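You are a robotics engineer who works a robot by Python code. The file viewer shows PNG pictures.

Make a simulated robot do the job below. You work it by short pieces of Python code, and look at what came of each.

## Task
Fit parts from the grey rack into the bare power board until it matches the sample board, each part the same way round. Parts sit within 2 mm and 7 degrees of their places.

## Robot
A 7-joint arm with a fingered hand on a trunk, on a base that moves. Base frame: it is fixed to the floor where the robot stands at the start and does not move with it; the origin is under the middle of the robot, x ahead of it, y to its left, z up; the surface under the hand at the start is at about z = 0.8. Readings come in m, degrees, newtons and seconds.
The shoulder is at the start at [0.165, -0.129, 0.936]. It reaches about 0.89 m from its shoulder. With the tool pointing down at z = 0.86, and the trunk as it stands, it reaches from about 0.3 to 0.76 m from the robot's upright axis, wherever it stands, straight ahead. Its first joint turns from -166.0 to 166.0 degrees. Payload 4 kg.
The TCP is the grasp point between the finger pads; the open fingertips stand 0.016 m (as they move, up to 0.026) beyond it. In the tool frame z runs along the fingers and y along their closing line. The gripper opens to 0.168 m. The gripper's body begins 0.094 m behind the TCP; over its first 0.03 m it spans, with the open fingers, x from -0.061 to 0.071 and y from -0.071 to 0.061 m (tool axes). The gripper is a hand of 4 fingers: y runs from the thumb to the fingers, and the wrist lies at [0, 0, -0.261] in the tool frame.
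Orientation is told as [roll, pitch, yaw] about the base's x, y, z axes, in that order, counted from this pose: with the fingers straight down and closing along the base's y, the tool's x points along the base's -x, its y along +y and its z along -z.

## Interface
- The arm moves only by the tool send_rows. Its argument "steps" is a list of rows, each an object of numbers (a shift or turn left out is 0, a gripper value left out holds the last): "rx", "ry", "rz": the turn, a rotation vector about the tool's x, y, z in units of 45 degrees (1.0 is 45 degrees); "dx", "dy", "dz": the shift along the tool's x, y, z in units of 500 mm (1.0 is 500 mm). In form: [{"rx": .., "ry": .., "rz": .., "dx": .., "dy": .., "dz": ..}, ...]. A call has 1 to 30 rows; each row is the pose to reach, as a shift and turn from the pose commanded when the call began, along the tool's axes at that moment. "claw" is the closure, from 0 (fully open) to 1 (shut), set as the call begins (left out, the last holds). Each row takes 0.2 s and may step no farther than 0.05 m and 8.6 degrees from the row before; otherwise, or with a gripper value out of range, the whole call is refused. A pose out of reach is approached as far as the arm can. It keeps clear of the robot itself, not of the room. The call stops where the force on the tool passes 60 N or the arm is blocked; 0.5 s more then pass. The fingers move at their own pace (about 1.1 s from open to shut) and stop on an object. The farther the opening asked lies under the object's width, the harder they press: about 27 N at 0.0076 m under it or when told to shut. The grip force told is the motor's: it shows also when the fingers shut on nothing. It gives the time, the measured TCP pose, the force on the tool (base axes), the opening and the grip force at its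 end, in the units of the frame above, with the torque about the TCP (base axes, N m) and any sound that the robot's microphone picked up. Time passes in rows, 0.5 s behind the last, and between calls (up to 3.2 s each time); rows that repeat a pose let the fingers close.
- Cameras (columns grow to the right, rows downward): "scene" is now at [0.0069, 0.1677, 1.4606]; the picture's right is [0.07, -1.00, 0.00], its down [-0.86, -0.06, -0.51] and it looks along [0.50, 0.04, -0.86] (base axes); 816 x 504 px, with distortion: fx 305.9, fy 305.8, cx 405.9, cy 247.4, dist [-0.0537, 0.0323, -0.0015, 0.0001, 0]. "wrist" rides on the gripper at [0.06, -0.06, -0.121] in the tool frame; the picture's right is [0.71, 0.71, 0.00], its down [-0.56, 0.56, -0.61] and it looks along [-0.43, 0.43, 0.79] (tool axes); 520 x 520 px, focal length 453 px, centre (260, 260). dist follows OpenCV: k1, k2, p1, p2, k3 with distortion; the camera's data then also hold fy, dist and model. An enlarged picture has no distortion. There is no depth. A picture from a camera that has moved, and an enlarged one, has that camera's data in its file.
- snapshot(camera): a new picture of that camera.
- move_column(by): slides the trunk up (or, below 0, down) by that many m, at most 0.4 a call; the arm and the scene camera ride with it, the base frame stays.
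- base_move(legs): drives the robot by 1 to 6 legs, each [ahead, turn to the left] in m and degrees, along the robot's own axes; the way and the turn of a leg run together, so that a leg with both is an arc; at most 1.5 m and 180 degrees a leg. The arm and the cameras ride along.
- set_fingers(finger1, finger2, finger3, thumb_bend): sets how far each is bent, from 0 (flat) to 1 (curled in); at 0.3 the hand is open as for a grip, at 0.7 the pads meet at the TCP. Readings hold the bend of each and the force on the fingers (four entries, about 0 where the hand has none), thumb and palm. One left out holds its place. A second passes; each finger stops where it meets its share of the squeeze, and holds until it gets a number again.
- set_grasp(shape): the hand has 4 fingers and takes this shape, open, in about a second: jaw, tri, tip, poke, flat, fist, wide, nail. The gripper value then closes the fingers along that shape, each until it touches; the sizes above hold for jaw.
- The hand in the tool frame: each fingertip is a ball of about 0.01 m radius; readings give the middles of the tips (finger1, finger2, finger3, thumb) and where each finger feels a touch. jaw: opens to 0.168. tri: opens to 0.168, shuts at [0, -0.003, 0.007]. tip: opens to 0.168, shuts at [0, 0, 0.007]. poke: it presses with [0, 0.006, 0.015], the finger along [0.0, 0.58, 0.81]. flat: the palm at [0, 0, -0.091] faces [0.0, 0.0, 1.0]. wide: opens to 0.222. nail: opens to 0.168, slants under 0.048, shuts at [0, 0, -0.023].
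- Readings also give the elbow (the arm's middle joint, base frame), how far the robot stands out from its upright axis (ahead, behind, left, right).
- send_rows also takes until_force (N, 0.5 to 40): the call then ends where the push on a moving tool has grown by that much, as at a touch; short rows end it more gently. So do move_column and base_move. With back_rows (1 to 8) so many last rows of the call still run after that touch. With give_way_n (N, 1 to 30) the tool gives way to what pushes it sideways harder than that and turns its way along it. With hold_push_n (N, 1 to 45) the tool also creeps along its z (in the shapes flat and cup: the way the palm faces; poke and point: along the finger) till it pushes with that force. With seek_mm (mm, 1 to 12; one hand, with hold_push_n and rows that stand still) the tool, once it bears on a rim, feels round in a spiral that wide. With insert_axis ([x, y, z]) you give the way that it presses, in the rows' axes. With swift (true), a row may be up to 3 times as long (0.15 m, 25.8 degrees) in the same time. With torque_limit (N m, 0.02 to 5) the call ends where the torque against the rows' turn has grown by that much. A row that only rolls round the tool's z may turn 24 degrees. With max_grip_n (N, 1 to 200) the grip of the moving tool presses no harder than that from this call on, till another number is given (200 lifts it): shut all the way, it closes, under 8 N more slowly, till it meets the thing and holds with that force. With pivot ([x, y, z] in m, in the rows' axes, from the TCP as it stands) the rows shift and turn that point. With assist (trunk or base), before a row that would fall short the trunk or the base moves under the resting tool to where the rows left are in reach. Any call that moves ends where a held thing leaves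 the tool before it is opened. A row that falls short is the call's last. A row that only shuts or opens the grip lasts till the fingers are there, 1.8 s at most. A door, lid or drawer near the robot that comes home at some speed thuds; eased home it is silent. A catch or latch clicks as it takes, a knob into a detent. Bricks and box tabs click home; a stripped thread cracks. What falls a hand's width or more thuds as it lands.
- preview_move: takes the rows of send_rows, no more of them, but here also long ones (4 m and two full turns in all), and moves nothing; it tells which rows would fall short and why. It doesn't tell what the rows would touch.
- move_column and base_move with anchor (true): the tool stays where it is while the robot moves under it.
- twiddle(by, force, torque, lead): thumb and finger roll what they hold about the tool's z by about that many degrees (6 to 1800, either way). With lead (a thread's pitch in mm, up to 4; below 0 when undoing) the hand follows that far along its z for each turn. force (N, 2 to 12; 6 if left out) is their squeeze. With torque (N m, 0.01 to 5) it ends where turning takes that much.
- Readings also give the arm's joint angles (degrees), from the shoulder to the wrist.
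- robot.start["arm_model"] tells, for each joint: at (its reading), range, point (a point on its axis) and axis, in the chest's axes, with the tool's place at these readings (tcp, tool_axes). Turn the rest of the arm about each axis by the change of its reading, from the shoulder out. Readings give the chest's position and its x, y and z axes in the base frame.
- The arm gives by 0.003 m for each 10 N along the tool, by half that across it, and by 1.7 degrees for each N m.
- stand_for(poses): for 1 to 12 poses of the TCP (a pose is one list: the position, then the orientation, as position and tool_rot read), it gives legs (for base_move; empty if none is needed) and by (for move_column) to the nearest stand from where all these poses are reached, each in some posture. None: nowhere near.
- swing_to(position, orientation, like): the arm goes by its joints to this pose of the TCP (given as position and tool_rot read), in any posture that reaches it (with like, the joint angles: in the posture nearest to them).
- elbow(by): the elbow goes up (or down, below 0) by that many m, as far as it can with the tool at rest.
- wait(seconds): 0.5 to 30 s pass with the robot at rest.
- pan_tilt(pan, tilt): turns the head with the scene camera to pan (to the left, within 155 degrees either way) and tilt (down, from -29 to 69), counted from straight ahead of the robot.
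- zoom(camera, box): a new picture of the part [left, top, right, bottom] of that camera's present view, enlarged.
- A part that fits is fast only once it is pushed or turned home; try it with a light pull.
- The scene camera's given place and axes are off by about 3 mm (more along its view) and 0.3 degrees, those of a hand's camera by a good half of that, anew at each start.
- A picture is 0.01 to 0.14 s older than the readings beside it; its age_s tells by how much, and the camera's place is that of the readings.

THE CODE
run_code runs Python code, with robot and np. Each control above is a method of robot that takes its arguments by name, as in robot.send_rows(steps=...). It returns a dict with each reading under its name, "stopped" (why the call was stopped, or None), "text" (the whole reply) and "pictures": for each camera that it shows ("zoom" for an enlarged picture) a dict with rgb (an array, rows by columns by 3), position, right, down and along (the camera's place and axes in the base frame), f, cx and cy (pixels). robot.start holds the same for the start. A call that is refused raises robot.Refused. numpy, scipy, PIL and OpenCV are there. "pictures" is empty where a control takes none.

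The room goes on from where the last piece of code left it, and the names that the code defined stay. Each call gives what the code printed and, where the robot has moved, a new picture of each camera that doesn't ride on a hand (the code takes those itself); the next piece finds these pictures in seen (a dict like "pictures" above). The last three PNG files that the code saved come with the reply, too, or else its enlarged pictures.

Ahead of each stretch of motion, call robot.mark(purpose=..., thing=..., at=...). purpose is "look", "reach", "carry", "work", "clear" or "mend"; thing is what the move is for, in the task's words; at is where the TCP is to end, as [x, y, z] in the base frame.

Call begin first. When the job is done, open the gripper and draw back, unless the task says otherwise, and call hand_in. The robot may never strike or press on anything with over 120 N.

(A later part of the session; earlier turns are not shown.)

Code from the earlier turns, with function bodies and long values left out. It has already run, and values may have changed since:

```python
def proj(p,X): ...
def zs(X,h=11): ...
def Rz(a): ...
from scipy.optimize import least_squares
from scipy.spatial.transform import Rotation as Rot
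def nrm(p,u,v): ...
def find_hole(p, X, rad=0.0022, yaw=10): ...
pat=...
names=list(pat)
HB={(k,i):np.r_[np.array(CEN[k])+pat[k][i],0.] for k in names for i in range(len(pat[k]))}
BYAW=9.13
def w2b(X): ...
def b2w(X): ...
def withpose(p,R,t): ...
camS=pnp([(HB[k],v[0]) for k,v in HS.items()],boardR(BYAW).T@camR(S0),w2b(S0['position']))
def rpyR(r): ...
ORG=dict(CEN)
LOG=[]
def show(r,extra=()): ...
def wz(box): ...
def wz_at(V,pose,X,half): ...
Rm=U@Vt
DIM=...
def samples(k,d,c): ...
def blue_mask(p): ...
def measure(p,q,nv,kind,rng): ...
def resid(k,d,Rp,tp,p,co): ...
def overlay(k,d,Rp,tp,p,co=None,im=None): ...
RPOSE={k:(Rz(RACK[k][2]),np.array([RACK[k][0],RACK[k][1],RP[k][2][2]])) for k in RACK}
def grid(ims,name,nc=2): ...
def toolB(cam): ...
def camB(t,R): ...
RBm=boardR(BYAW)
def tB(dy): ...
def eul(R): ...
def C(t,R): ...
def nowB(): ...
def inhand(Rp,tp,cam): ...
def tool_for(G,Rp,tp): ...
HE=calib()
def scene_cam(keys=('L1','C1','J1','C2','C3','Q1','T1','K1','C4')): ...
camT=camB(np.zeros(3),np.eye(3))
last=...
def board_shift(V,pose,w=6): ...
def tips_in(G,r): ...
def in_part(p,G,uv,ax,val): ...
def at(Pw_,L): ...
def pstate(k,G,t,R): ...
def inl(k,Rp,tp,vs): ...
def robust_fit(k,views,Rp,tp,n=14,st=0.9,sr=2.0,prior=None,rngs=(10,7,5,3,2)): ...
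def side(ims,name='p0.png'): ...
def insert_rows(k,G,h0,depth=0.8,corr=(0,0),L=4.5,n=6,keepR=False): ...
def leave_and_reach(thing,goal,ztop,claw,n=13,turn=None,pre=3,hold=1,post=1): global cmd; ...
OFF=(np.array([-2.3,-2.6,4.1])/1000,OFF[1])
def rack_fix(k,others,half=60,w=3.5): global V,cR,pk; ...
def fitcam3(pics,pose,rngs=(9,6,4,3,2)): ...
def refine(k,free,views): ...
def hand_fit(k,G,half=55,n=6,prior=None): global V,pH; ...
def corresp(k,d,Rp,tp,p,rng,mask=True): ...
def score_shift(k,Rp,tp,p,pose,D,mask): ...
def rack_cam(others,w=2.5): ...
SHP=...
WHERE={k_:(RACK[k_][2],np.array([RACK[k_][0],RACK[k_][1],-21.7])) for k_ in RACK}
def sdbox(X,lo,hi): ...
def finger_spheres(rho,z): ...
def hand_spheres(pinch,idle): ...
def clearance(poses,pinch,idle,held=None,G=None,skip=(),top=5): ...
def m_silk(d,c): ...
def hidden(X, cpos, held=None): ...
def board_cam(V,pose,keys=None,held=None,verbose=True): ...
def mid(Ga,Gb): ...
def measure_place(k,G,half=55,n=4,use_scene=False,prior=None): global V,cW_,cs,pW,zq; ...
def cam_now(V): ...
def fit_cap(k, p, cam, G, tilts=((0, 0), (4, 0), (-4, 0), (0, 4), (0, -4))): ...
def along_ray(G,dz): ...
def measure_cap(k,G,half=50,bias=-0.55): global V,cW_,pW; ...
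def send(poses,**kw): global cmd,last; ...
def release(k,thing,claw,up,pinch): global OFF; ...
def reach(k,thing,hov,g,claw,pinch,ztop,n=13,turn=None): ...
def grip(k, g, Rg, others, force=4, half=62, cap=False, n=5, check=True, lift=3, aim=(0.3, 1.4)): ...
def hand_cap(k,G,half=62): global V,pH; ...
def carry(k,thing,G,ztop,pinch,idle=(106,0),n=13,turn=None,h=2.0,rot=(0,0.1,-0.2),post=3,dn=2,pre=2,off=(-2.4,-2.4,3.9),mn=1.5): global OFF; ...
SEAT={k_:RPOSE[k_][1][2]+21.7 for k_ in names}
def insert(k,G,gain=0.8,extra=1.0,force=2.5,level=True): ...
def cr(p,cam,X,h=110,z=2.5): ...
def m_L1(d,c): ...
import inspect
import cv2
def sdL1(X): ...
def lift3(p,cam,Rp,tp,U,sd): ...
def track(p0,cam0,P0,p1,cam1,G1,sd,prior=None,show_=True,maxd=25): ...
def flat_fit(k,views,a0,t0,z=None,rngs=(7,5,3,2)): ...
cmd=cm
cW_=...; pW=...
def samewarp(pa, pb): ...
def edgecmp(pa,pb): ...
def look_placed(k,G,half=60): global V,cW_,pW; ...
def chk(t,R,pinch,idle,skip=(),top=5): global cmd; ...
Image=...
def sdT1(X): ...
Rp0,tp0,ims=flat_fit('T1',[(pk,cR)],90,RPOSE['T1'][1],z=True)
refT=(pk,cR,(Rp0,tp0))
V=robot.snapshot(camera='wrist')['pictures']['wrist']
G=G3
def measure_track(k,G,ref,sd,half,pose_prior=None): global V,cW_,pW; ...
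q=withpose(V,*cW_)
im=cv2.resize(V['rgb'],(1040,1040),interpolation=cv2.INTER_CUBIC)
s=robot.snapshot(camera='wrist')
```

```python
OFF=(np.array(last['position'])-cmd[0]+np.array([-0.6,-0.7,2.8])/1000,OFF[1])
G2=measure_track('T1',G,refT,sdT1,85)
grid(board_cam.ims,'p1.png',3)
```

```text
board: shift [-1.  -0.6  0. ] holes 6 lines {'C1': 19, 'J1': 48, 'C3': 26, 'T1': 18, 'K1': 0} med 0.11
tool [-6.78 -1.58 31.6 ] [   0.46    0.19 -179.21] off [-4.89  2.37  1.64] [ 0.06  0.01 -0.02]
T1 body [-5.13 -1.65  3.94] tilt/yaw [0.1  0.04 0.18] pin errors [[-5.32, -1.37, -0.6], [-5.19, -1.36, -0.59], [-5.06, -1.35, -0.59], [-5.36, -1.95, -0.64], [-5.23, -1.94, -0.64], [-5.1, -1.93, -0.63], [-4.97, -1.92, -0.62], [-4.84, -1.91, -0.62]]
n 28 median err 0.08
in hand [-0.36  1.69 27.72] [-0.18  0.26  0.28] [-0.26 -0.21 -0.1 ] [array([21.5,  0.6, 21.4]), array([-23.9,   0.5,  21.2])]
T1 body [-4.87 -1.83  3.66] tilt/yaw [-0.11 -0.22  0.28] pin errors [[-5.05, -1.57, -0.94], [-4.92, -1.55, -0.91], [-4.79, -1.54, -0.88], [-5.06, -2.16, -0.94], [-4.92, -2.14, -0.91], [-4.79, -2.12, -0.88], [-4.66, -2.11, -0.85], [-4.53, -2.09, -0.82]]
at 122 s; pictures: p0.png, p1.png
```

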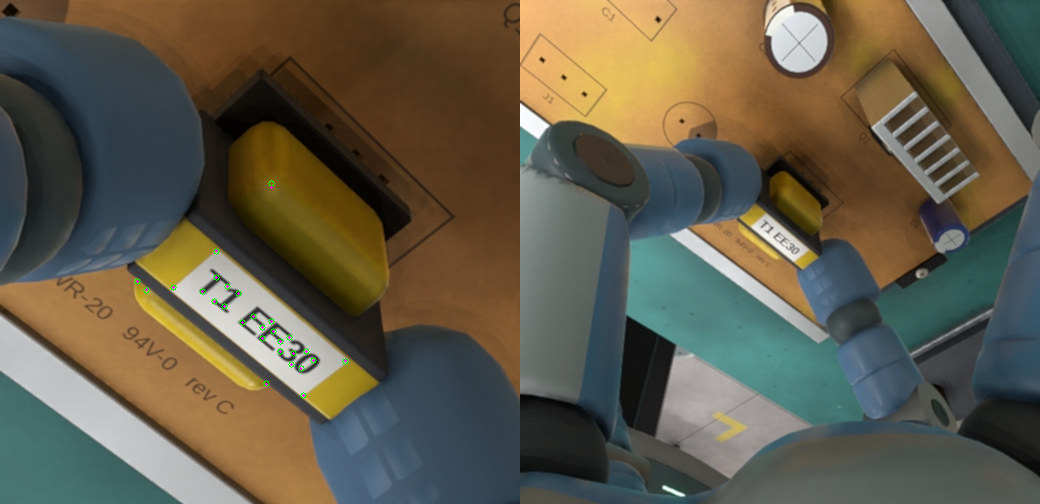

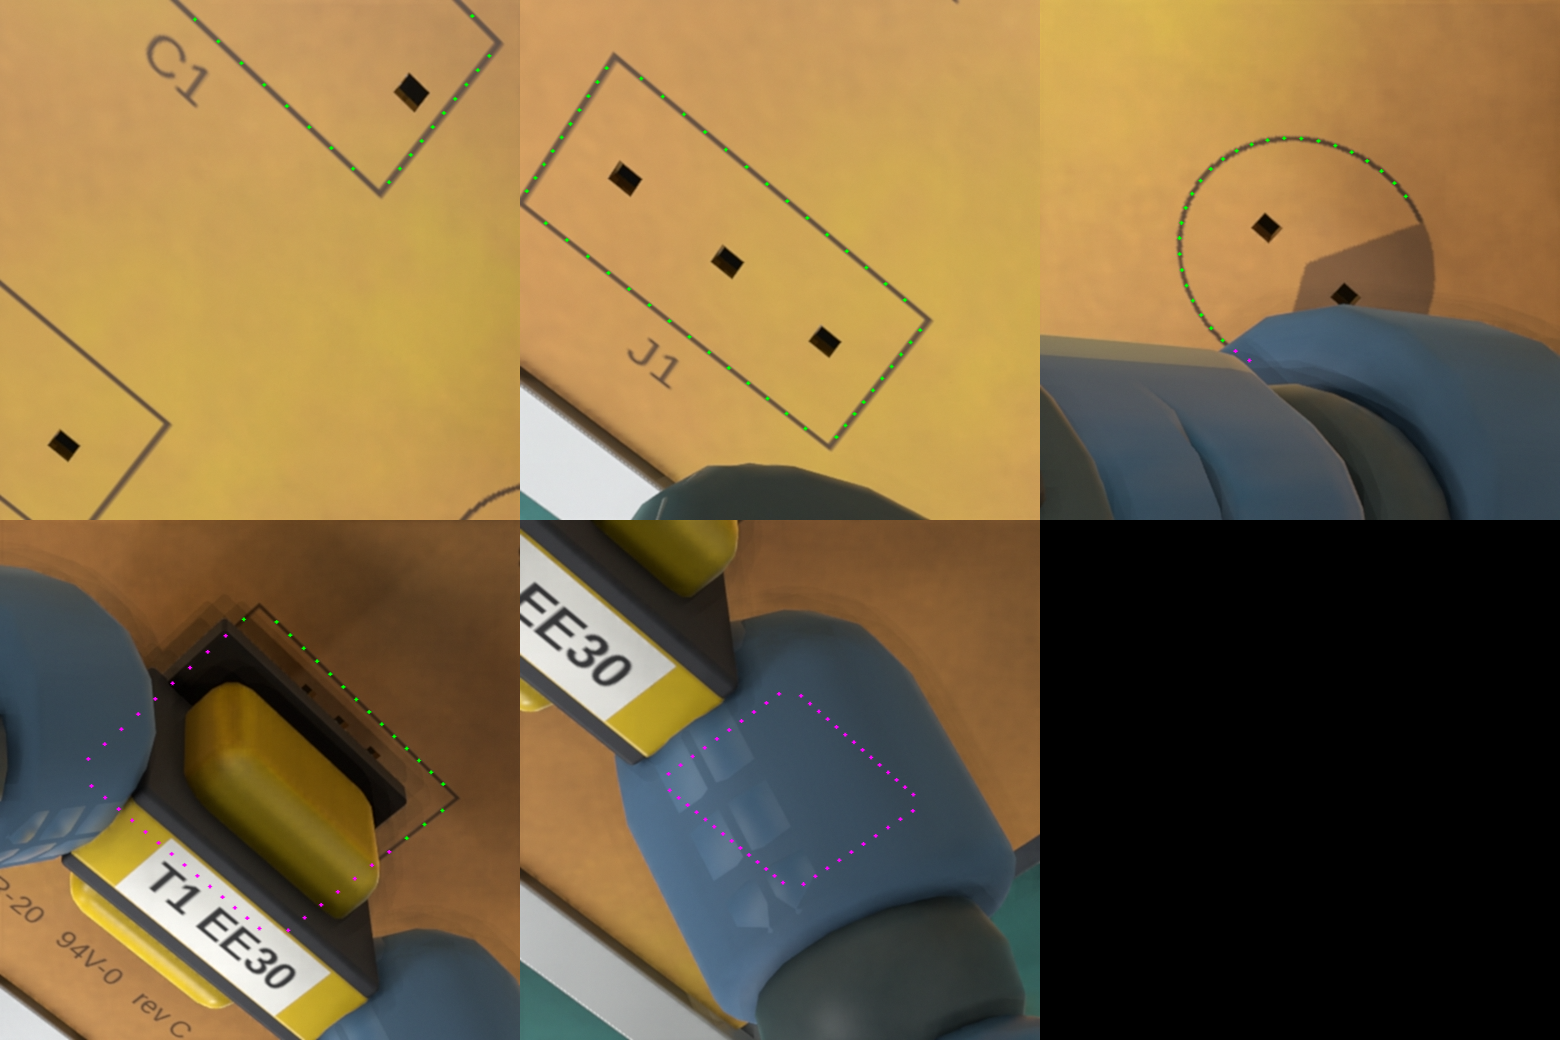

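```python
G=G2
t,R=nowB(); tg,Rg_=tool_for(G,np.eye(3),np.r_[ORG['T1'],4.5+2.0]); print(t,tg)
d=tg-t
poses=[C(t+[0,0,1.5],R),C(t+[0.15*d[0],0.15*d[1],3.2],R),C(t+[0.5*d[0],0.5*d[1],3.6],Rg_),C(t+[0.75*d[0],0.75*d[1],3.4],Rg_),C(t+[0.8*d[0],0.8*d[1],2.8],Rg_)]
r=send(poses); show(r); print(((np.array(r['position'])-cmd[0])*1000).round(1))
def resync():
    global OFF
    (p0,R0_),r0=LOG[-2]; OFF=(OFF[0]+(np.array(last['position'])-cmd[0])-(np.array(r0['position'])-p0),OFF[1])
resync()
G2=measure_track('T1',G,refT,sdT1,85)
```

```text
[-6.7845 -1.5777 31.6033] [-1.8106  0.2022 34.2899]
{'stopped': None, 'time': 122.9, 'position': [0.4392, 0.3038, 0.869], 'tool_rot': [0.6, 0.3, -170.4], 'ft_force': [0.5, 1.1, -0.5], 'ft_torque': [0.06, 0.01, 0.0], 'finger_gap': 0.0262, 'gripper_force': 4.3, 'fingertips': [[0.1076, 0.0001, 0.0003], [0.0002, 0.0231, 0.0065], [-0.1135, -0.0001, -0.0041], [0.0004, -0.022, 0.0065]], 'finger forces': [0.0, 4.4, 0.0, 0.0, 4.3, 0.0], 'joint angles': [41.7, -108.7, 60.6, 30.0, 71.0, 89.4, 76.4], 'chest position': [-0.0003, 0.0002, 0.9983]}
[-3.8  3.   1.5]
board: shift [-2.8 -0.4  0. ] holes 5 lines {'J1': 39, 'C3': 28, 'T1': 19, 'K1': 0} med 0.06
tool [ 0.43 -2.98 29.29] [   0.17    0.75 -179.63] off [-7.17 -1.27 -3.47] [ 0.21 -0.42 -0.16]
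T1 body [ 2.19 -2.99  0.84] tilt/yaw [ 0.45  0.08 -0.14] pin errors [[1.81, -2.2, -3.72], [2.15, -2.23, -3.7], [2.48, -2.26, -3.69], [1.5, -3.62, -3.92], [1.83, -3.65, -3.9], [2.17, -3.69, -3.88], [2.5, -3.72, -3.86], [2.83, -3.75, -3.84]]
n 28 median err 0.07
in hand [-0.29  1.59 27.57] [ 0.07 -0.1  -0.14] [ 0.07 -0.   -0.01] [array([21.5,  0.6, 21.3]), array([-23.9,   0.4,  21. ])]
T1 body [ 2.07 -2.92  0.99] tilt/yaw [ 0.45  0.14 -0.12] pin errors [[1.69, -2.13, -3.57], [2.03, -2.16, -3.56], [2.36, -2.19, -3.54], [1.39, -3.55, -3.76], [1.72, -3.58, -3.74], [2.05, -3.61, -3.73], [2.39, -3.64, -3.72], [2.72, -3.67, -3.71]]
at 123 s; pictures: scene, p0.png
```

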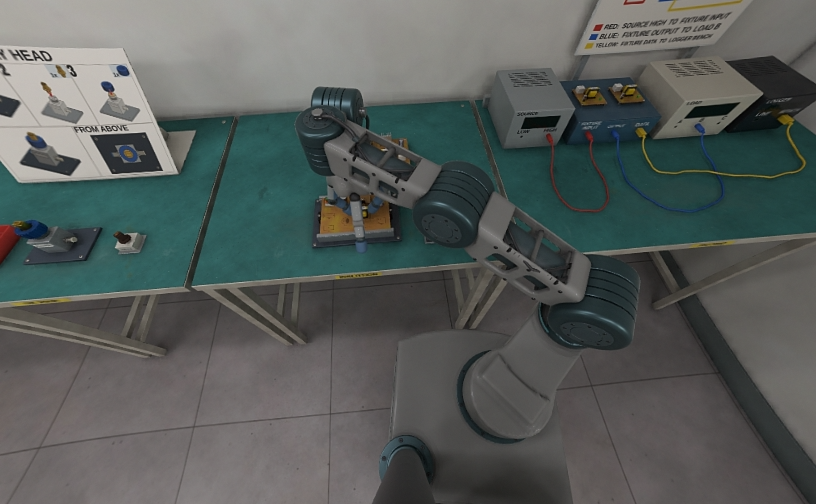

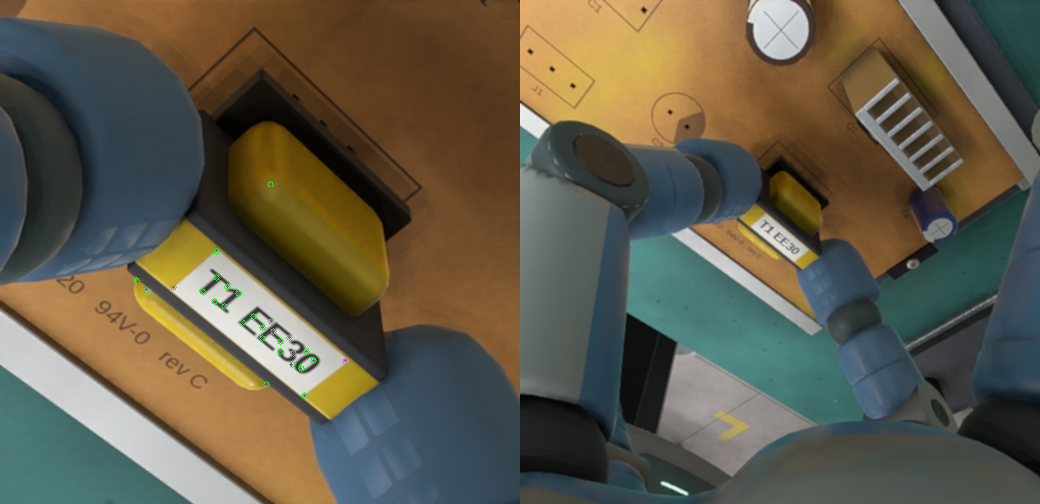

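```python
grid(board_cam.ims,'p1.png',2)
def showholes(c_):
    q=withpose(V,*c_); im=cv2.resize(V['rgb'],(1040,1040),interpolation=cv2.INTER_CUBIC)
    for (n_,i),X in HB.items():
        u=proj(q,X)*2+0.5
        if 0<u[0]<1040 and 0<u[1]<1040: cv2.circle(im,tuple(u.round().astype(int)),7,(0,255,0),1)
    for n_ in names:
        (X,_,_,_),_=samples('s'+n_,DIM['s'+n_],c_[1])
        for u in proj(q,X+RPOSE['s'+n_][1])*2+0.5:
            if 0<u[0]<1040 and 0<u[1]<1040: cv2.circle(im,tuple(u.round().astype(int)),1,(0,255,255),-1)
    Image.fromarray(im[:700]).save('p0.png')
showholes(cW_)
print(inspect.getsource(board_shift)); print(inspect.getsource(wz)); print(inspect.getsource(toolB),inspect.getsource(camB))
```

```text
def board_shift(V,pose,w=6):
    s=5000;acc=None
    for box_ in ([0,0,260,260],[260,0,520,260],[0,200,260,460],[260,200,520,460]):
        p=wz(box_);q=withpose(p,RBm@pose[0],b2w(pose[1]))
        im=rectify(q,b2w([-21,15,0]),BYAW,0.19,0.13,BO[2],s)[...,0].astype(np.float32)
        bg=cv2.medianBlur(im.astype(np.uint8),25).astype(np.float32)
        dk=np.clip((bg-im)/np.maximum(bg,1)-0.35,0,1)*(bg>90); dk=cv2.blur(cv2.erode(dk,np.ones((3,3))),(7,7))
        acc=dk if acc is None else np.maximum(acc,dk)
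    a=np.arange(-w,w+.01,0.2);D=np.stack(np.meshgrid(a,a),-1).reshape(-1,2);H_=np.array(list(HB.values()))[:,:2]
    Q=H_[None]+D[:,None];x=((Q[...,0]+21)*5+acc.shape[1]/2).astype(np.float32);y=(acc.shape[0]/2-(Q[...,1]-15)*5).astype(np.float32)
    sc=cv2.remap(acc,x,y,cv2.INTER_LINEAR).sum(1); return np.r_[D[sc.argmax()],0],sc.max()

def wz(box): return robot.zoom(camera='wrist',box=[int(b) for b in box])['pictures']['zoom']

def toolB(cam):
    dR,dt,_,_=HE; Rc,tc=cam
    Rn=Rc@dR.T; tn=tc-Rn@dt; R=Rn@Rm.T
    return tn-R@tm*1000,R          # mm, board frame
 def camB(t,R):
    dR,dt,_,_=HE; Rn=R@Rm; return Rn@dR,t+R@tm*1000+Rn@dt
at 123 s; pictures: p1.png, p0.png
```

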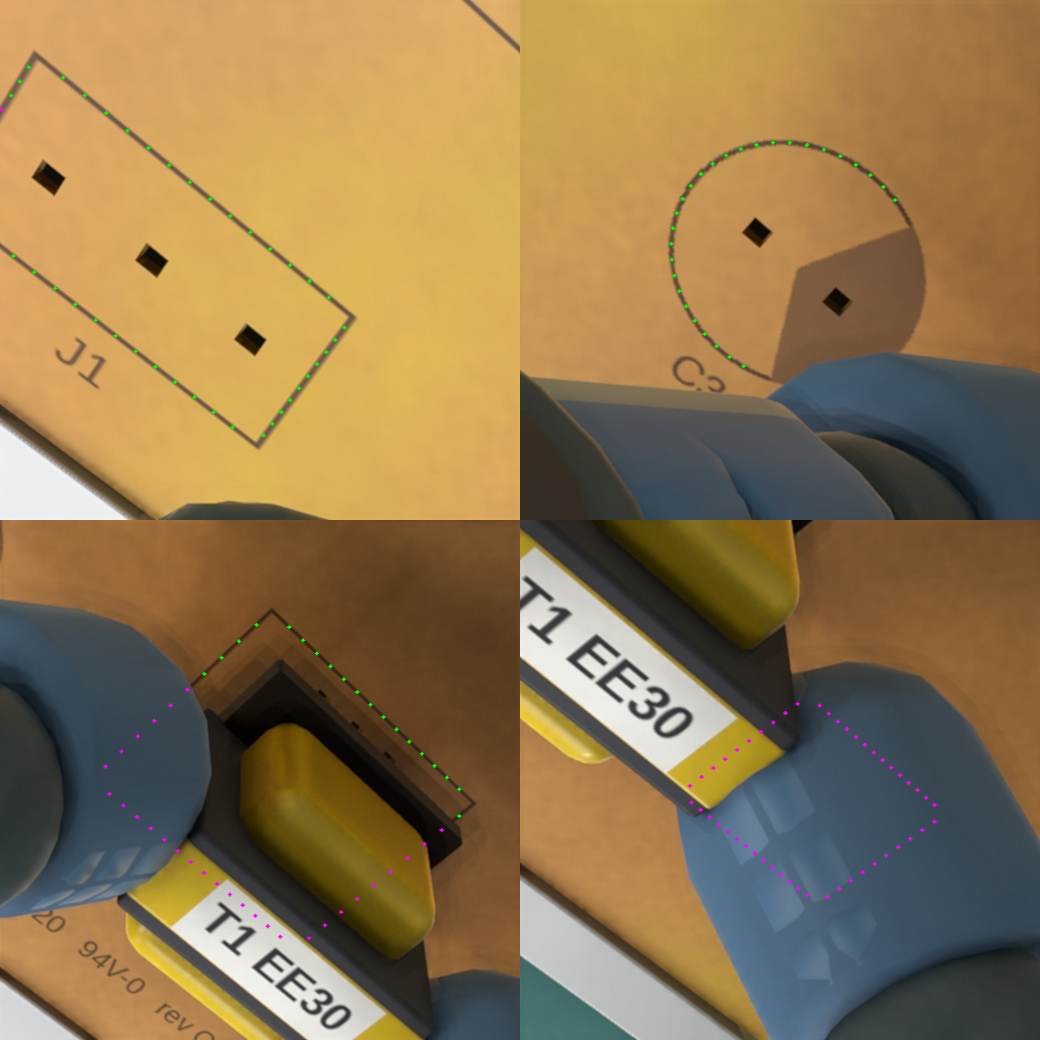

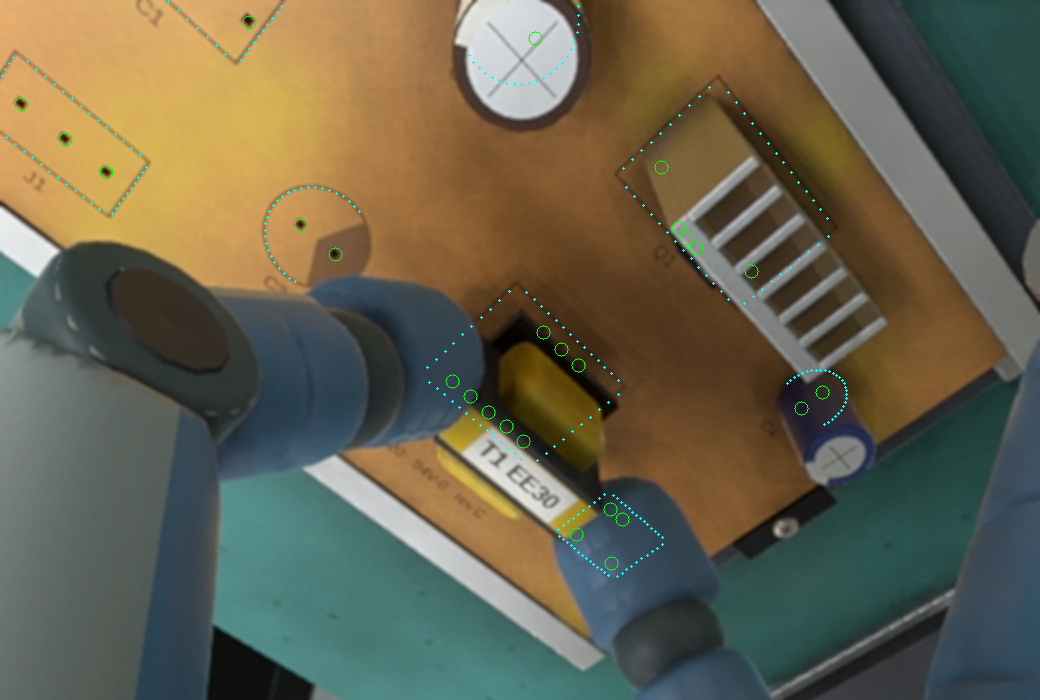

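```python
def board_cam2(V,pose,keys,held=None,zfix=None,rp=0.3,pics=None,shift=True,ws=4):
    p0=pose
    if shift: d,sc=board_shift(V,pose,ws); p0=(pose[0],pose[1]-d)
    q0=withpose(V,*p0)
    if pics is None:
        pics={}
        for k_ in keys:
            X=np.r_[ORG[k_],0.];u,v=proj(q0,X)
            if -40<u<560 and -40<v<440: pics[k_]=wz_at(V,p0,X,70 if k_ in('T1','Q1') else 55); blue_mask(pics[k_]); measure(pics[k_],np.array([[50.,50]]),np.array([[1.,0]]),np.array([0]),2)
    R0_,t0=p0; piv=t0+R0_[:,2]*165
    def un(x):
        dR=Rot.from_rotvec(x[:3]).as_matrix(); return dR@R0_,piv+dR@(t0-piv)+x[3:]
    x=np.zeros(6)
    def hid2(X,c):
        m=hidden(X,c,held)
        for n_,(a,o) in WHERE.items():
            if o[0]>100: continue
            for s_ in np.linspace(0.002,0.3,50):
                Y=(X+(c-X)*s_-o)@Rz(a)
                for sh in SHP[n_]:
                    if sh[0]=='b': m|=sdbox(Y,[sh[1],sh[3],0],[sh[2],sh[4],sh[5]])<0.3
                    else: m|=(np.hypot(Y[:,0],Y[:,1])<sh[1]+0.3)&(Y[:,2]<sh[2])
        return m
    for rng,rad in ((12,0.0013),(8,0.001),(5,0.0009),(3,0.0006),(2,0.0005)):
        c_=un(x);ho=[];cs_={}
        for k_,p in pics.items():
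            q=withpose(p,RBm@c_[0],b2w(c_[1]))
            for i in range(len(pat[k_])):
                if WHERE[k_][1][0]<100 or hid2(HB[k_,i]+np.array([[0,0,0],[1,1,0],[-1,1,0],[1,-1,0],[-1,-1,0]]),c_[1]).any(): continue
                a=find_hole(q,b2w(HB[k_,i]),rad,BYAW)
                if a is not None and 2.0<a[2]<3.3: ho.append((HB[k_,i],nrm(p,*a[0])))
            n_='s'+k_;co=list(corresp(n_,DIM[n_],*RPOSE[n_],withpose(p,*c_),rng)); (X,_,_,_),_=samples(n_,DIM[n_],c_[1])
            co[0]=co[0]&~hid2(X+RPOSE[n_][1],c_[1])&(co[3]>0.6); cs_[k_]=co
        X=np.array([o[0] for o in ho]).reshape(-1,3);nn=np.array([o[1] for o in ho]).reshape(-1,2)
        def f(x):
            R_,t_=un(x);q=(X-t_)@R_
            return np.concatenate([((q[:,:2]/q[:,2:]-nn)*2000).ravel()]+[0.6*resid('s'+k_,DIM['s'+k_],*RPOSE['s'+k_],withpose(p,R_,t_),cs_[k_]) for k_,p in pics.items()]+[np.degrees(x[:3])/rp*0.3,x[5:]*0.3]+([[(toolB((R_,t_))[0][2]-zfix)*3]]*20 if zfix else []))
        s=least_squares(f,x,x_scale=[1e-3]*3+[.1]*3,loss='cauchy',f_scale=max(0.5,rng/8)); x=s.x
    c_=un(x); board_cam.ims=[overlay('s'+k_,DIM['s'+k_],*RPOSE['s'+k_],withpose(p,*c_),cs_[k_]) for k_,p in pics.items()]; board_cam2.pics=pics
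    t,R=toolB(c_)
    print('board: holes',len(ho),'lines',{k_:int(co[0].sum()) for k_,co in cs_.items()},'cost',round(s.cost,2),'tool',t.round(2),eul(R).round(2))
    return c_
tn=np.array([-1.9,-0.4,34.5]); Rn_=tB(-180)@Rot.from_rotvec([0,0,0]).as_matrix(); Rn_=RBm.T@rpyR(last['tool_rot']); print(eul(Rn_), w2b(np.array(last['position'])))
held=('T1',Rn_@G[0],tn+Rn_@G[1])
c1=board_cam2(V,camB(tn,Rn_),['J1','C1','C3','T1','Q1'],held); grid(board_cam.ims,'p1.png',3); showholes(c1)
for z in (30,32,34,35,36): board_cam2(V,camB(tn,Rn_),None,held,zfix=z,pics=board_cam2.pics,shift=True)
```

```text
[   0.6     0.3  -179.53] [-3.2776  1.0332 34.3   ]
board: holes 6 lines {'J1': 39, 'C1': 16, 'C3': 28, 'T1': 19, 'Q1': 30} cost 1.91 tool [-3.55  0.93 37.38] [   0.62    0.1  -179.7 ]
board: holes 6 lines {'J1': 39, 'C1': 16, 'C3': 28, 'T1': 19, 'Q1': 30} cost 20.86 tool [-3.54  0.93 37.37] [   0.61    0.11 -179.7 ]
board: holes 6 lines {'J1': 39, 'C1': 16, 'C3': 28, 'T1': 19, 'Q1': 30} cost 19.28 tool [-3.54  0.92 37.36] [   0.61    0.11 -179.7 ]
board: holes 6 lines {'J1': 39, 'C1': 6, 'C3': 28, 'T1': 14, 'Q1': 0} cost 6.2 tool [-2.44  0.35 34.01] [  -0.97   -0.81 -180.21]
board: holes 6 lines {'J1': 39, 'C1': 6, 'C3': 28, 'T1': 14, 'Q1': 0} cost 4.31 tool [-2.78  0.57 35.01] [  -0.46   -0.6  -180.05]
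board: holes 6 lines {'J1': 39, 'C1': 16, 'C3': 28, 'T1': 14, 'Q1': 4} cost 4.6 tool [-3.22  0.76 36.03] [   0.11   -0.32 -179.83]
at 123 s; pictures: p1.png, p0.png
```

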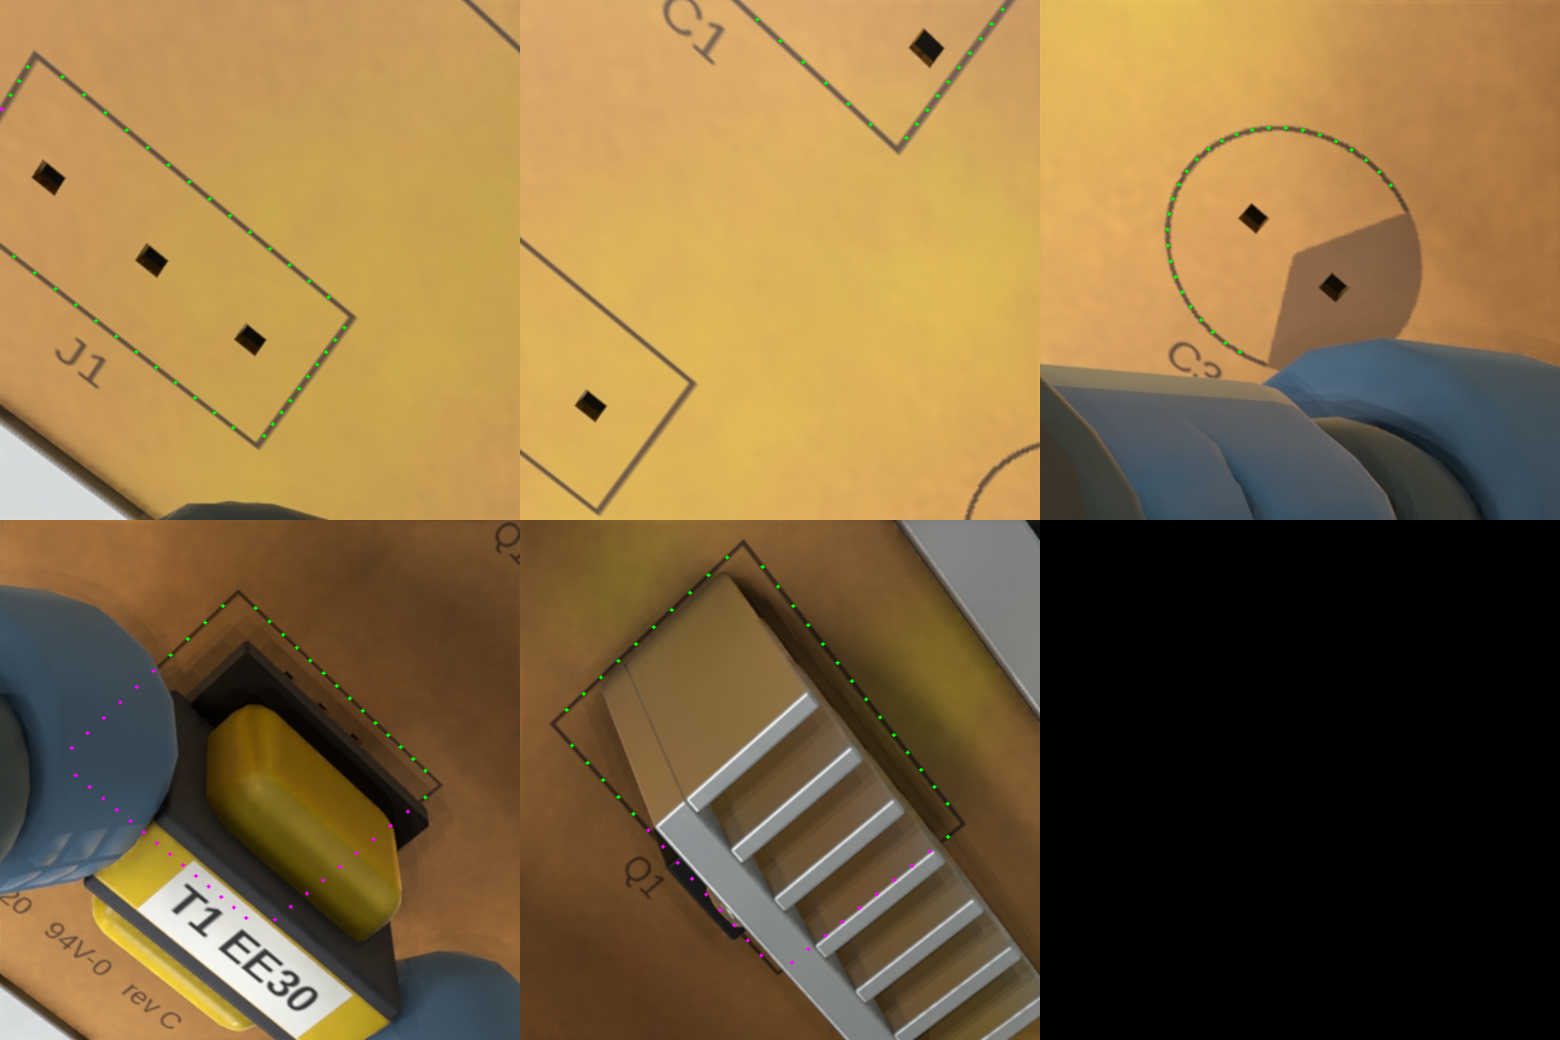

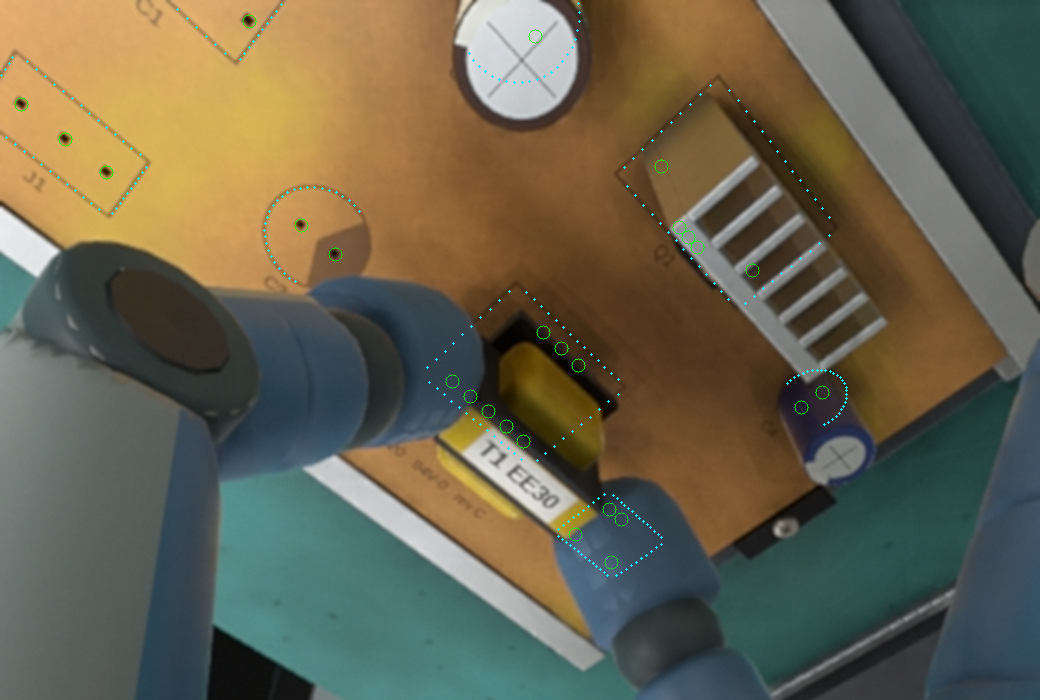

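```python
sv=lambda M:np.linalg.svd(M)[1].round(5)
for n_,M in dict(cmd=cmd[1],OFF=OFF[1],G=G[0],Rm=Rm,dR=HE[0],camT=camT[0],RBm=RBm,cR=cR[0],cW=cW_[0],c1=c1[0],camS=camS[0],tB=tB(-180),rpy=rpyR(last['tool_rot'])).items(): print(n_,sv(M))
for (p_,R_),r in LOG[-40:]: print(r['time'],sv(R_))
```

```text
cmd [1.0366 1.0323 1.0145]
OFF [1.1059 1.0931 1.041 ]
G [1.0072 1.0064 1.0029]
Rm [1. 1. 1.]
dR [1. 1. 1.]
camT [1. 1. 1.]
RBm [1. 1. 1.]
cR [1.0072 1.0064 1.0029]
cW [1.0669 1.0589 1.0262]
c1 [1. 1. 1.]
camS [1. 1. 1.]
tB [1. 1. 1.]
rpy [1. 1. 1.]
33.2 [1. 1. 1.]
36.3 [1. 1. 1.]
37.0 [1. 1. 1.]
39.7 [1. 1. 1.]
41.8 [1. 1. 1.]
44.9 [1. 1. 1.]
47.7 [1. 1. 1.]
50.8 [1. 1. 1.]
54.4 [1. 1. 1.]
55.5 [1. 1. 1.]
57.4 [1. 1. 1.]
59.1 [1. 1. 1.]
60.5 [1. 1. 1.]
63.6 [1. 1. 1.]
64.9 [1. 1. 1.]
67.2 [1. 1. 1.]
71.1 [1. 1. 1.]
73.0 [1. 1. 1.]
73.9 [1. 1. 1.]
75.1 [1. 1. 1.]
77.0 [1. 1. 1.]
79.1 [1. 1. 1.]
82.4 [1. 1. 1.]
83.8 [1. 1. 1.]
85.8 [1. 1. 1.]
90.0 [1. 1. 1.]
92.2 [1. 1. 1.]
94.2 [1.0002 1.0002 1.0001]
97.5 [1.0001 1.0001 1.    ]
98.8 [1. 1. 1.]
100.7 [1.0006 1.0005 1.0002]
105.2 [1.0003 1.0003 1.0001]
107.5 [1.0009 1.0008 1.0004]
109.8 [1.0057 1.005  1.0023]
113.3 [1.0024 1.0021 1.001 ]
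114.6 [1. 1. 1.]
116.8 [1.0145 1.0128 1.0058]
117.7 [1.0292 1.0257 1.0115]
121.5 [1.0072 1.0064 1.0029]
122.9 [1.0366 1.0323 1.0145]
at 123 s; pictures: none, as the robot has not moved
```

```python
def orth(M):
    U_,_,Vt=np.linalg.svd(M); return U_@Vt
acc=np.zeros(3)
for i in range(len(LOG)-20,len(LOG)):
    (p0,R0_),_=LOG[i-1];(p1,R1_),r=LOG[i]
    acc+=(orth(R0_)@R0_.T-np.eye(3))@(p1-p0)
    print(r['time'],(acc*1000).round(2),((np.array(r['position'])-p1-acc)*1000).round(1),np.degrees(Rot.from_matrix(rpyR(r['tool_rot'])@orth(R1_).T).as_rotvec()).round(2),r['stopped'])
cmd=(cmd[0]+acc,orth(cmd[1])); LOG[-1]=(cmd,LOG[-1][1])
def C(t,R): return (b2w(t)-OFF[0],orth(OFF[1].T@RBm@R))
def nowB(): return w2b(cmd[0]+OFF[0]),orth(RBm.T@OFF[1]@cmd[1])
def fix(cam):
    global OFF
    t,R=toolB(cam); R=orth(R)
    OFF=(b2w(t)-cmd[0],orth(RBm@R@cmd[1].T))
    print('tool',t.round(2),eul(R).round(2),'off',(OFF[0]*1000).round(2),np.degrees(Rot.from_matrix(OFF[1]).as_rotvec()).round(2))
    return t,R
t,R=fix(c1); cW_=c1
G=(orth(G[0]),G[1])
Ga=robust_fit('T1',[(pk,camT)],*inhand(orth(Rp0),tp0,(orth(cR[0]),cR[1])),n=4,st=0.5,sr=1); print('before grip',Ga[1].round(2))
Gb,im=track(pk,camT,Ga[:2],pW,camT,G,sdT1); print('tracked',Gb[1].round(2),tips_in(Gb,last)); pstate('T1',Gb,t,R)
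Gc=robust_fit('T1',[(pW,camT)],*G,n=6,st=0.5,sr=1); print('edges',Gc[1].round(2),tips_in(Gc,last)); pstate('T1',Gc[:2],t,R)
zq=zs(b2w([0,0,14]),12)
side([Ga[2][0],Gc[2][0],zq['rgb']])
```

```text
77.0 [-0.  0. -0.] [-3.1 -0.8  3.6] [ 0.04  0.04 -0.17] None
79.1 [0. 0. 0.] [-2.3 -1.3  0.8] [ 0.04  0.04 -0.17] None
82.4 [ 0. -0.  0.] [-2.3 -1.   3. ] [0.05 0.3  0.11] None
83.8 [ 0. -0. -0.] [-1.9 -2.   2.1] [-0.17  0.02  0.06] None
85.8 [ 0. -0. -0.] [-1.2 -0.9  1.4] [-0.17  0.02  0.06] None
90.0 [-0.  0.  0.] [-1.3 -1.   2.6] [ 0.02  0.06 -0.33] None
92.2 [-0.  0.  0.] [-0.9 -1.9  1.5] [0.08 0.   0.02] None
94.2 [-0.  0.  0.] [-0.8 -1.1  1.6] [ 0.03 -0.31  0.02] None
97.5 [-0.   -0.06 -0.01] [-1.9 -2.   2.9] [ 0.18 -0.15 -0.26] None
98.8 [-0.   -0.06 -0.01] [-1.7 -1.   1.6] [-0.13  0.23  0.07] None
100.7 [-0.   -0.06 -0.01] [-0.8 -0.6  1.3] [-0.13  0.23  0.07] None
105.2 [0.   0.12 0.01] [-2.  -0.8  1.2] [-0.17 -0.11 -0.14] None
107.5 [0.   0.12 0.01] [-2.5 -1.1  0.7] [ 0.21 -0.01 -0.18] None
109.8 [0.   0.12 0.02] [-2.7 -1.   1.7] [ 0.09  0.17 -0.33] None
113.3 [ 0.43 -1.59 -0.01] [-1.2 -1.5  1.9] [-0.15 -0.12 -0.1 ] None
114.6 [ 0.42 -1.59 -0.04] [-1.7 -2.4  1.9] [0.13 0.14 0.25] None
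116.8 [ 0.42 -1.59 -0.04] [-2.  -0.7  2.3] [0.14 0.05 0.25] None
117.7 [ 0.43 -1.59  0.  ] [-1.2 -1.6  2.1] [0.14 0.05 0.25] None
121.5 [-2.45  4.62  0.14] [-1.6 -0.6  1. ] [-0.06 -0.13  0.17] None
122.9 [-2.44  4.59  0.15] [-1.4 -1.6  1.4] [-0.29 -0.05 -0.06] None
tool [-3.55  0.93 37.38] [   0.62    0.1  -179.7 ] off [-1.5  -1.32  4.47] [-0.35  0.14 -0.22]
scores [117, 117, 117, 117]
before grip [ 0.14  2.09 26.29]
n 28 median err 0.07
tracked [-0.06  1.22 26.49] [array([21.8,  0.1, 20. ]), array([-23.3,  -0. ,  19.9])]
T1 body [-2.04  0.93 10.9 ] tilt/yaw [-0.85 -0.5  -0.05] pin errors [[-1.99, 0.86, 6.21], [-1.99, 0.86, 6.26], [-1.99, 0.86, 6.3], [-2.01, 0.87, 6.46], [-2.01, 0.87, 6.51], [-2.01, 0.86, 6.55], [-2.01, 0.86, 6.6], [-2.01, 0.85, 6.64]]
scores [75, 73, 72, 72, 66, 40]
edges [-0.12  1.59 27.01] [array([21.6,  0.2, 20.5]), array([-23.5,   0.3,  20.6])]
T1 body [-1.66  0.87 10.38] tilt/yaw [-0.33 -0.78  0.14] pin errors [[-1.62, 0.83, 5.76], [-1.62, 0.84, 5.83], [-1.62, 0.86, 5.9], [-1.57, 0.82, 5.81], [-1.57, 0.83, 5.87], [-1.57, 0.84, 5.94], [-1.57, 0.86, 6.01], [-1.57, 0.87, 6.08]]
at 123 s; pictures: p0.png
```

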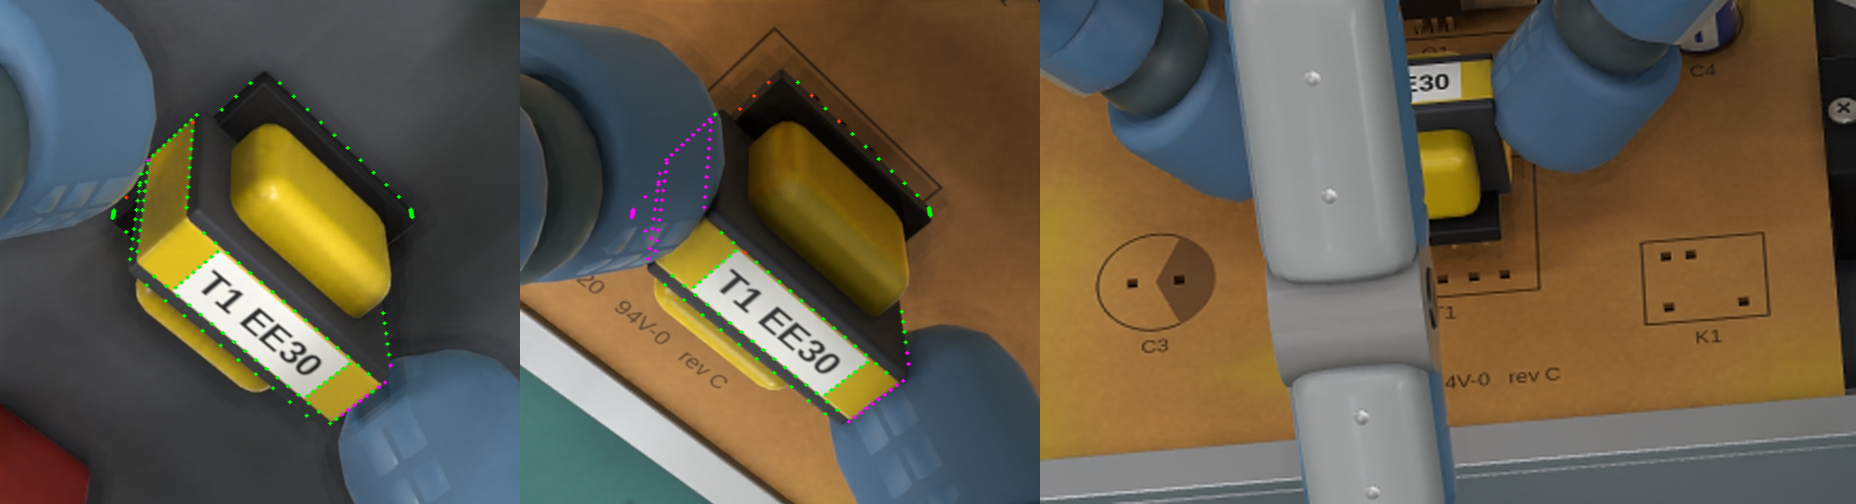

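```python
cs=scene_cam(('C1','J1','C3','K1'))
zq=zs(b2w([6,0,16]),7)
q=withpose(zq,*cs); im=zq['rgb'].copy()
for Gx,col in ((Gb,(255,0,0)),(Gc,(0,255,0))):
    Rp=R@Gx[0];tp=t+R@Gx[1]
    for i in range(8):
        for dz in (0,4.5):
            u=proj(q,tp+Rp@(HB['T1',i]-np.r_[0,0,dz])); cv2.circle(im,tuple(u.round().astype(int)),2,col,-1)
for i in range(8): cv2.circle(im,tuple(proj(q,HB['T1',i]).round().astype(int)),8,(0,255,255),1)
Image.fromarray(np.vstack([zq['rgb'],im])).save('p0.png'); print(zq['rgb'].shape)
```

```text
scene holes 11 [  64.4757 -450.8926  613.4652] 0.08839624107174787
(504, 816, 3)
at 123 s; pictures: p0.png
```

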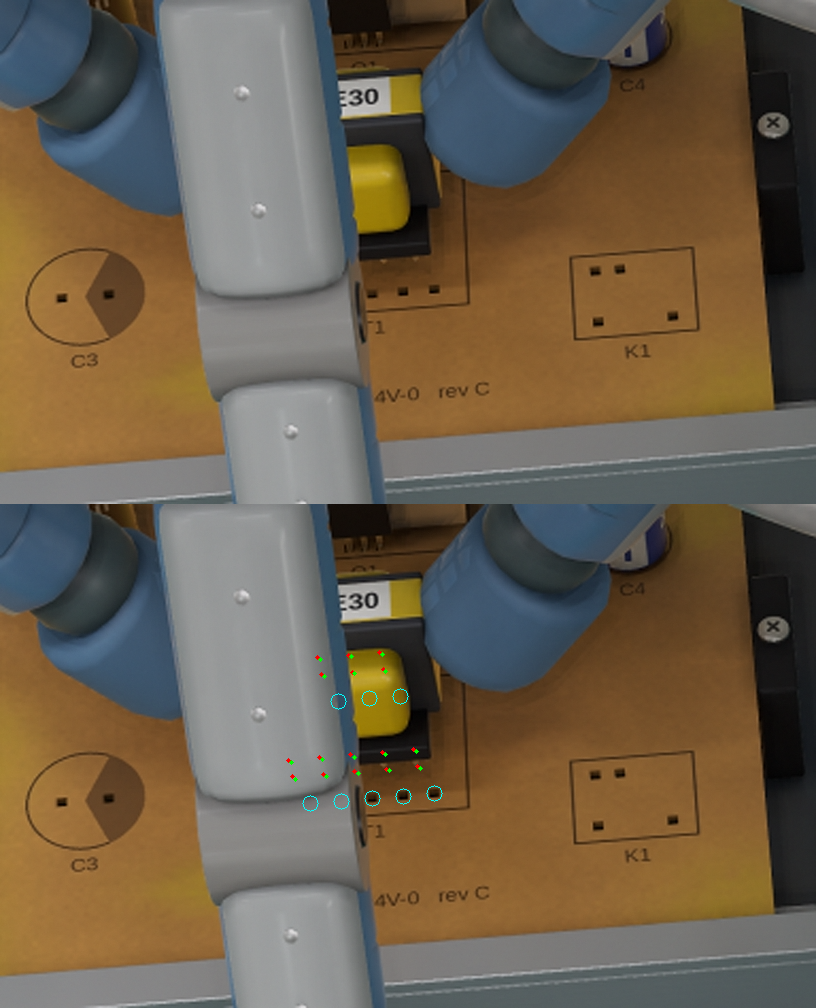

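```python
blue_mask(zq); zq['mask'][:,:366]=True
Rp,tp,ims=robust_fit('T1',[(pW,cW_),(zq,cs)],R@Gc[0],t+R@Gc[1],n=6,st=0.4,sr=0.8)
Gd=inhand(Rp,tp,cW_); print(Gd[1].round(2),tips_in(Gd,last)); pstate('T1',Gd,t,R)
big=lambda im,b:cv2.resize(im[b[1]:b[3],b[0]:b[2]],None,fx=3,fy=3,interpolation=cv2.INTER_CUBIC)
im=ims[1].copy()
for i in range(3,8):
    u=proj(q,tp+Rp@(HB['T1',i]-np.r_[0,0,4.5])); cv2.circle(im,tuple(u.round().astype(int)),1,(255,0,0),-1)
Image.fromarray(np.hstack([big(zq['rgb'],(320,50,500,320)),big(im,(320,50,500,320))])).save('p0.png')
```

```text
scores [86, 85, 84, 83, 70, 56]
[ 0.26  1.02 26.41] [array([21.9,  0. , 20.1]), array([-23.2,  -0.1,  19.7])]
T1 body [-2.24  1.24 10.98] tilt/yaw [-0.15 -0.19 -0.19] pin errors [[-2.19, 1.25, 6.44], [-2.19, 1.23, 6.46], [-2.19, 1.22, 6.47], [-2.26, 1.26, 6.48], [-2.26, 1.25, 6.49], [-2.26, 1.23, 6.51], [-2.26, 1.22, 6.53], [-2.26, 1.2, 6.54]]
at 123 s; pictures: p0.png
```

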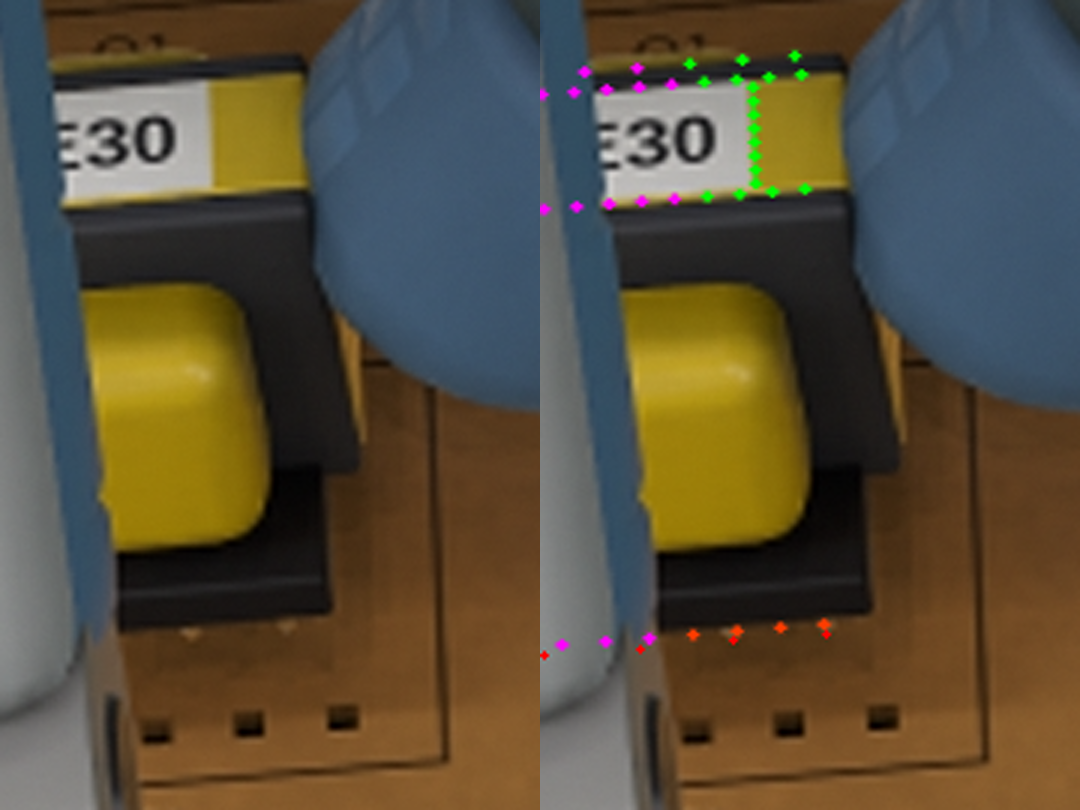

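```python
G=(orth(Gd[0]),Gd[1])
def approach(k,G,h=1.3):
    t,R=nowB(); tg,Rg_=tool_for(G,np.eye(3),np.r_[ORG[k],4.5+SEAT[k]+h]); Rg_=orth(Rg_); d=tg-t
    r=send([C(t+d*[a,a,b],Rg_) for a,b in ((0.45,0.25),(0.85,0.6),(0.97,0.88),(0.97,1))]); show(r)
def look_placed(k,G,half=60):
    global V,cW_,pW
    V=robot.snapshot(camera='wrist')['pictures']['wrist']; t,R=nowB()
    cW_=board_cam2(V,cam_now(V),[n_ for n_ in names if WHERE[n_][1][0]>100 or n_ in('Q1','T1')],held=(k,R@G[0],t+R@G[1]),ws=3); t,R=fix(cW_)
    pW=wz_at(V,camT,G[1]+G[0][:,2]*DIM[k]['H']*0.5,half); pstate(k,G,t,R); return t,R
approach('T1',G)
pW0=pW; t,R=look_placed('T1',G,85)
def scene_pins(k,G,t,R,box,keys,c=(6,0,12)):
    global cs,zq
    cs=scene_cam(keys); zq=zs(b2w(np.r_[ORG[k],0]+c),7); q=withpose(zq,*cs); im=zq['rgb'].copy(); Rp=R@G[0];tp=t+R@G[1]
    for i in range(len(pat[k])):
        u=proj(q,tp+Rp@(HB[k,i]-np.r_[ORG[k],4.5])); cv2.circle(im,tuple(u.round().astype(int)),1,(255,0,0),-1)
    Image.fromarray(np.hstack([big(zq['rgb'],box),big(im,box)])).save('p1.png')
scene_pins('T1',G,t,R,(320,60,500,330),('C1','J1','C3','K1'))
side([edgecmp(pW0,pW),pW['rgb']])
```

```text
{'stopped': None, 'time': 123.8, 'position': [0.4383, 0.3014, 0.864], 'tool_rot': [0.1, 0.3, -170.5], 'ft_force': [-0.3, 0.1, -0.3], 'ft_torque': [-0.03, 0.03, 0.01], 'finger_gap': 0.0262, 'gripper_force': 3.7, 'fingertips': [[0.1076, 0.0001, 0.0003], [0.0002, 0.0231, 0.0065], [-0.1135, -0.0001, -0.0041], [0.0004, -0.022, 0.0065]], 'finger forces': [0.1, 4.4, 0.1, 0.0, 4.3, 0.0], 'joint angles': [43.7, -110.4, 62.3, 27.8, 71.6, 89.7, 75.5], 'chest position': [-0.0002, 0.0002, 0.9983]}
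board: holes 4 lines {'C1': 13, 'J1': 34, 'C3': 28, 'Q1': 23, 'T1': 18, 'K1': 0} cost 1.38 tool [-1.61 -0.2  32.08] [   0.12    0.11 -179.66]
tool [-1.61 -0.2  32.08] [   0.12    0.11 -179.66] off [-1.41 -0.98  4.5 ] [-0.06  0.33 -0.37]
T1 body [-0.53  0.11  5.68] tilt/yaw [-0.14  0.31 -0.15] pin errors [[-0.53, 0.11, 1.18], [-0.53, 0.1, 1.15], [-0.53, 0.09, 1.13], [-0.58, 0.12, 1.26], [-0.58, 0.11, 1.23], [-0.58, 0.1, 1.2], [-0.58, 0.09, 1.18], [-0.58, 0.07, 1.15]]
scene holes 10 [  64.7117 -450.4019  613.8035] 0.09998588207631987
at 124 s; pictures: scene, p1.png, p0.png
```

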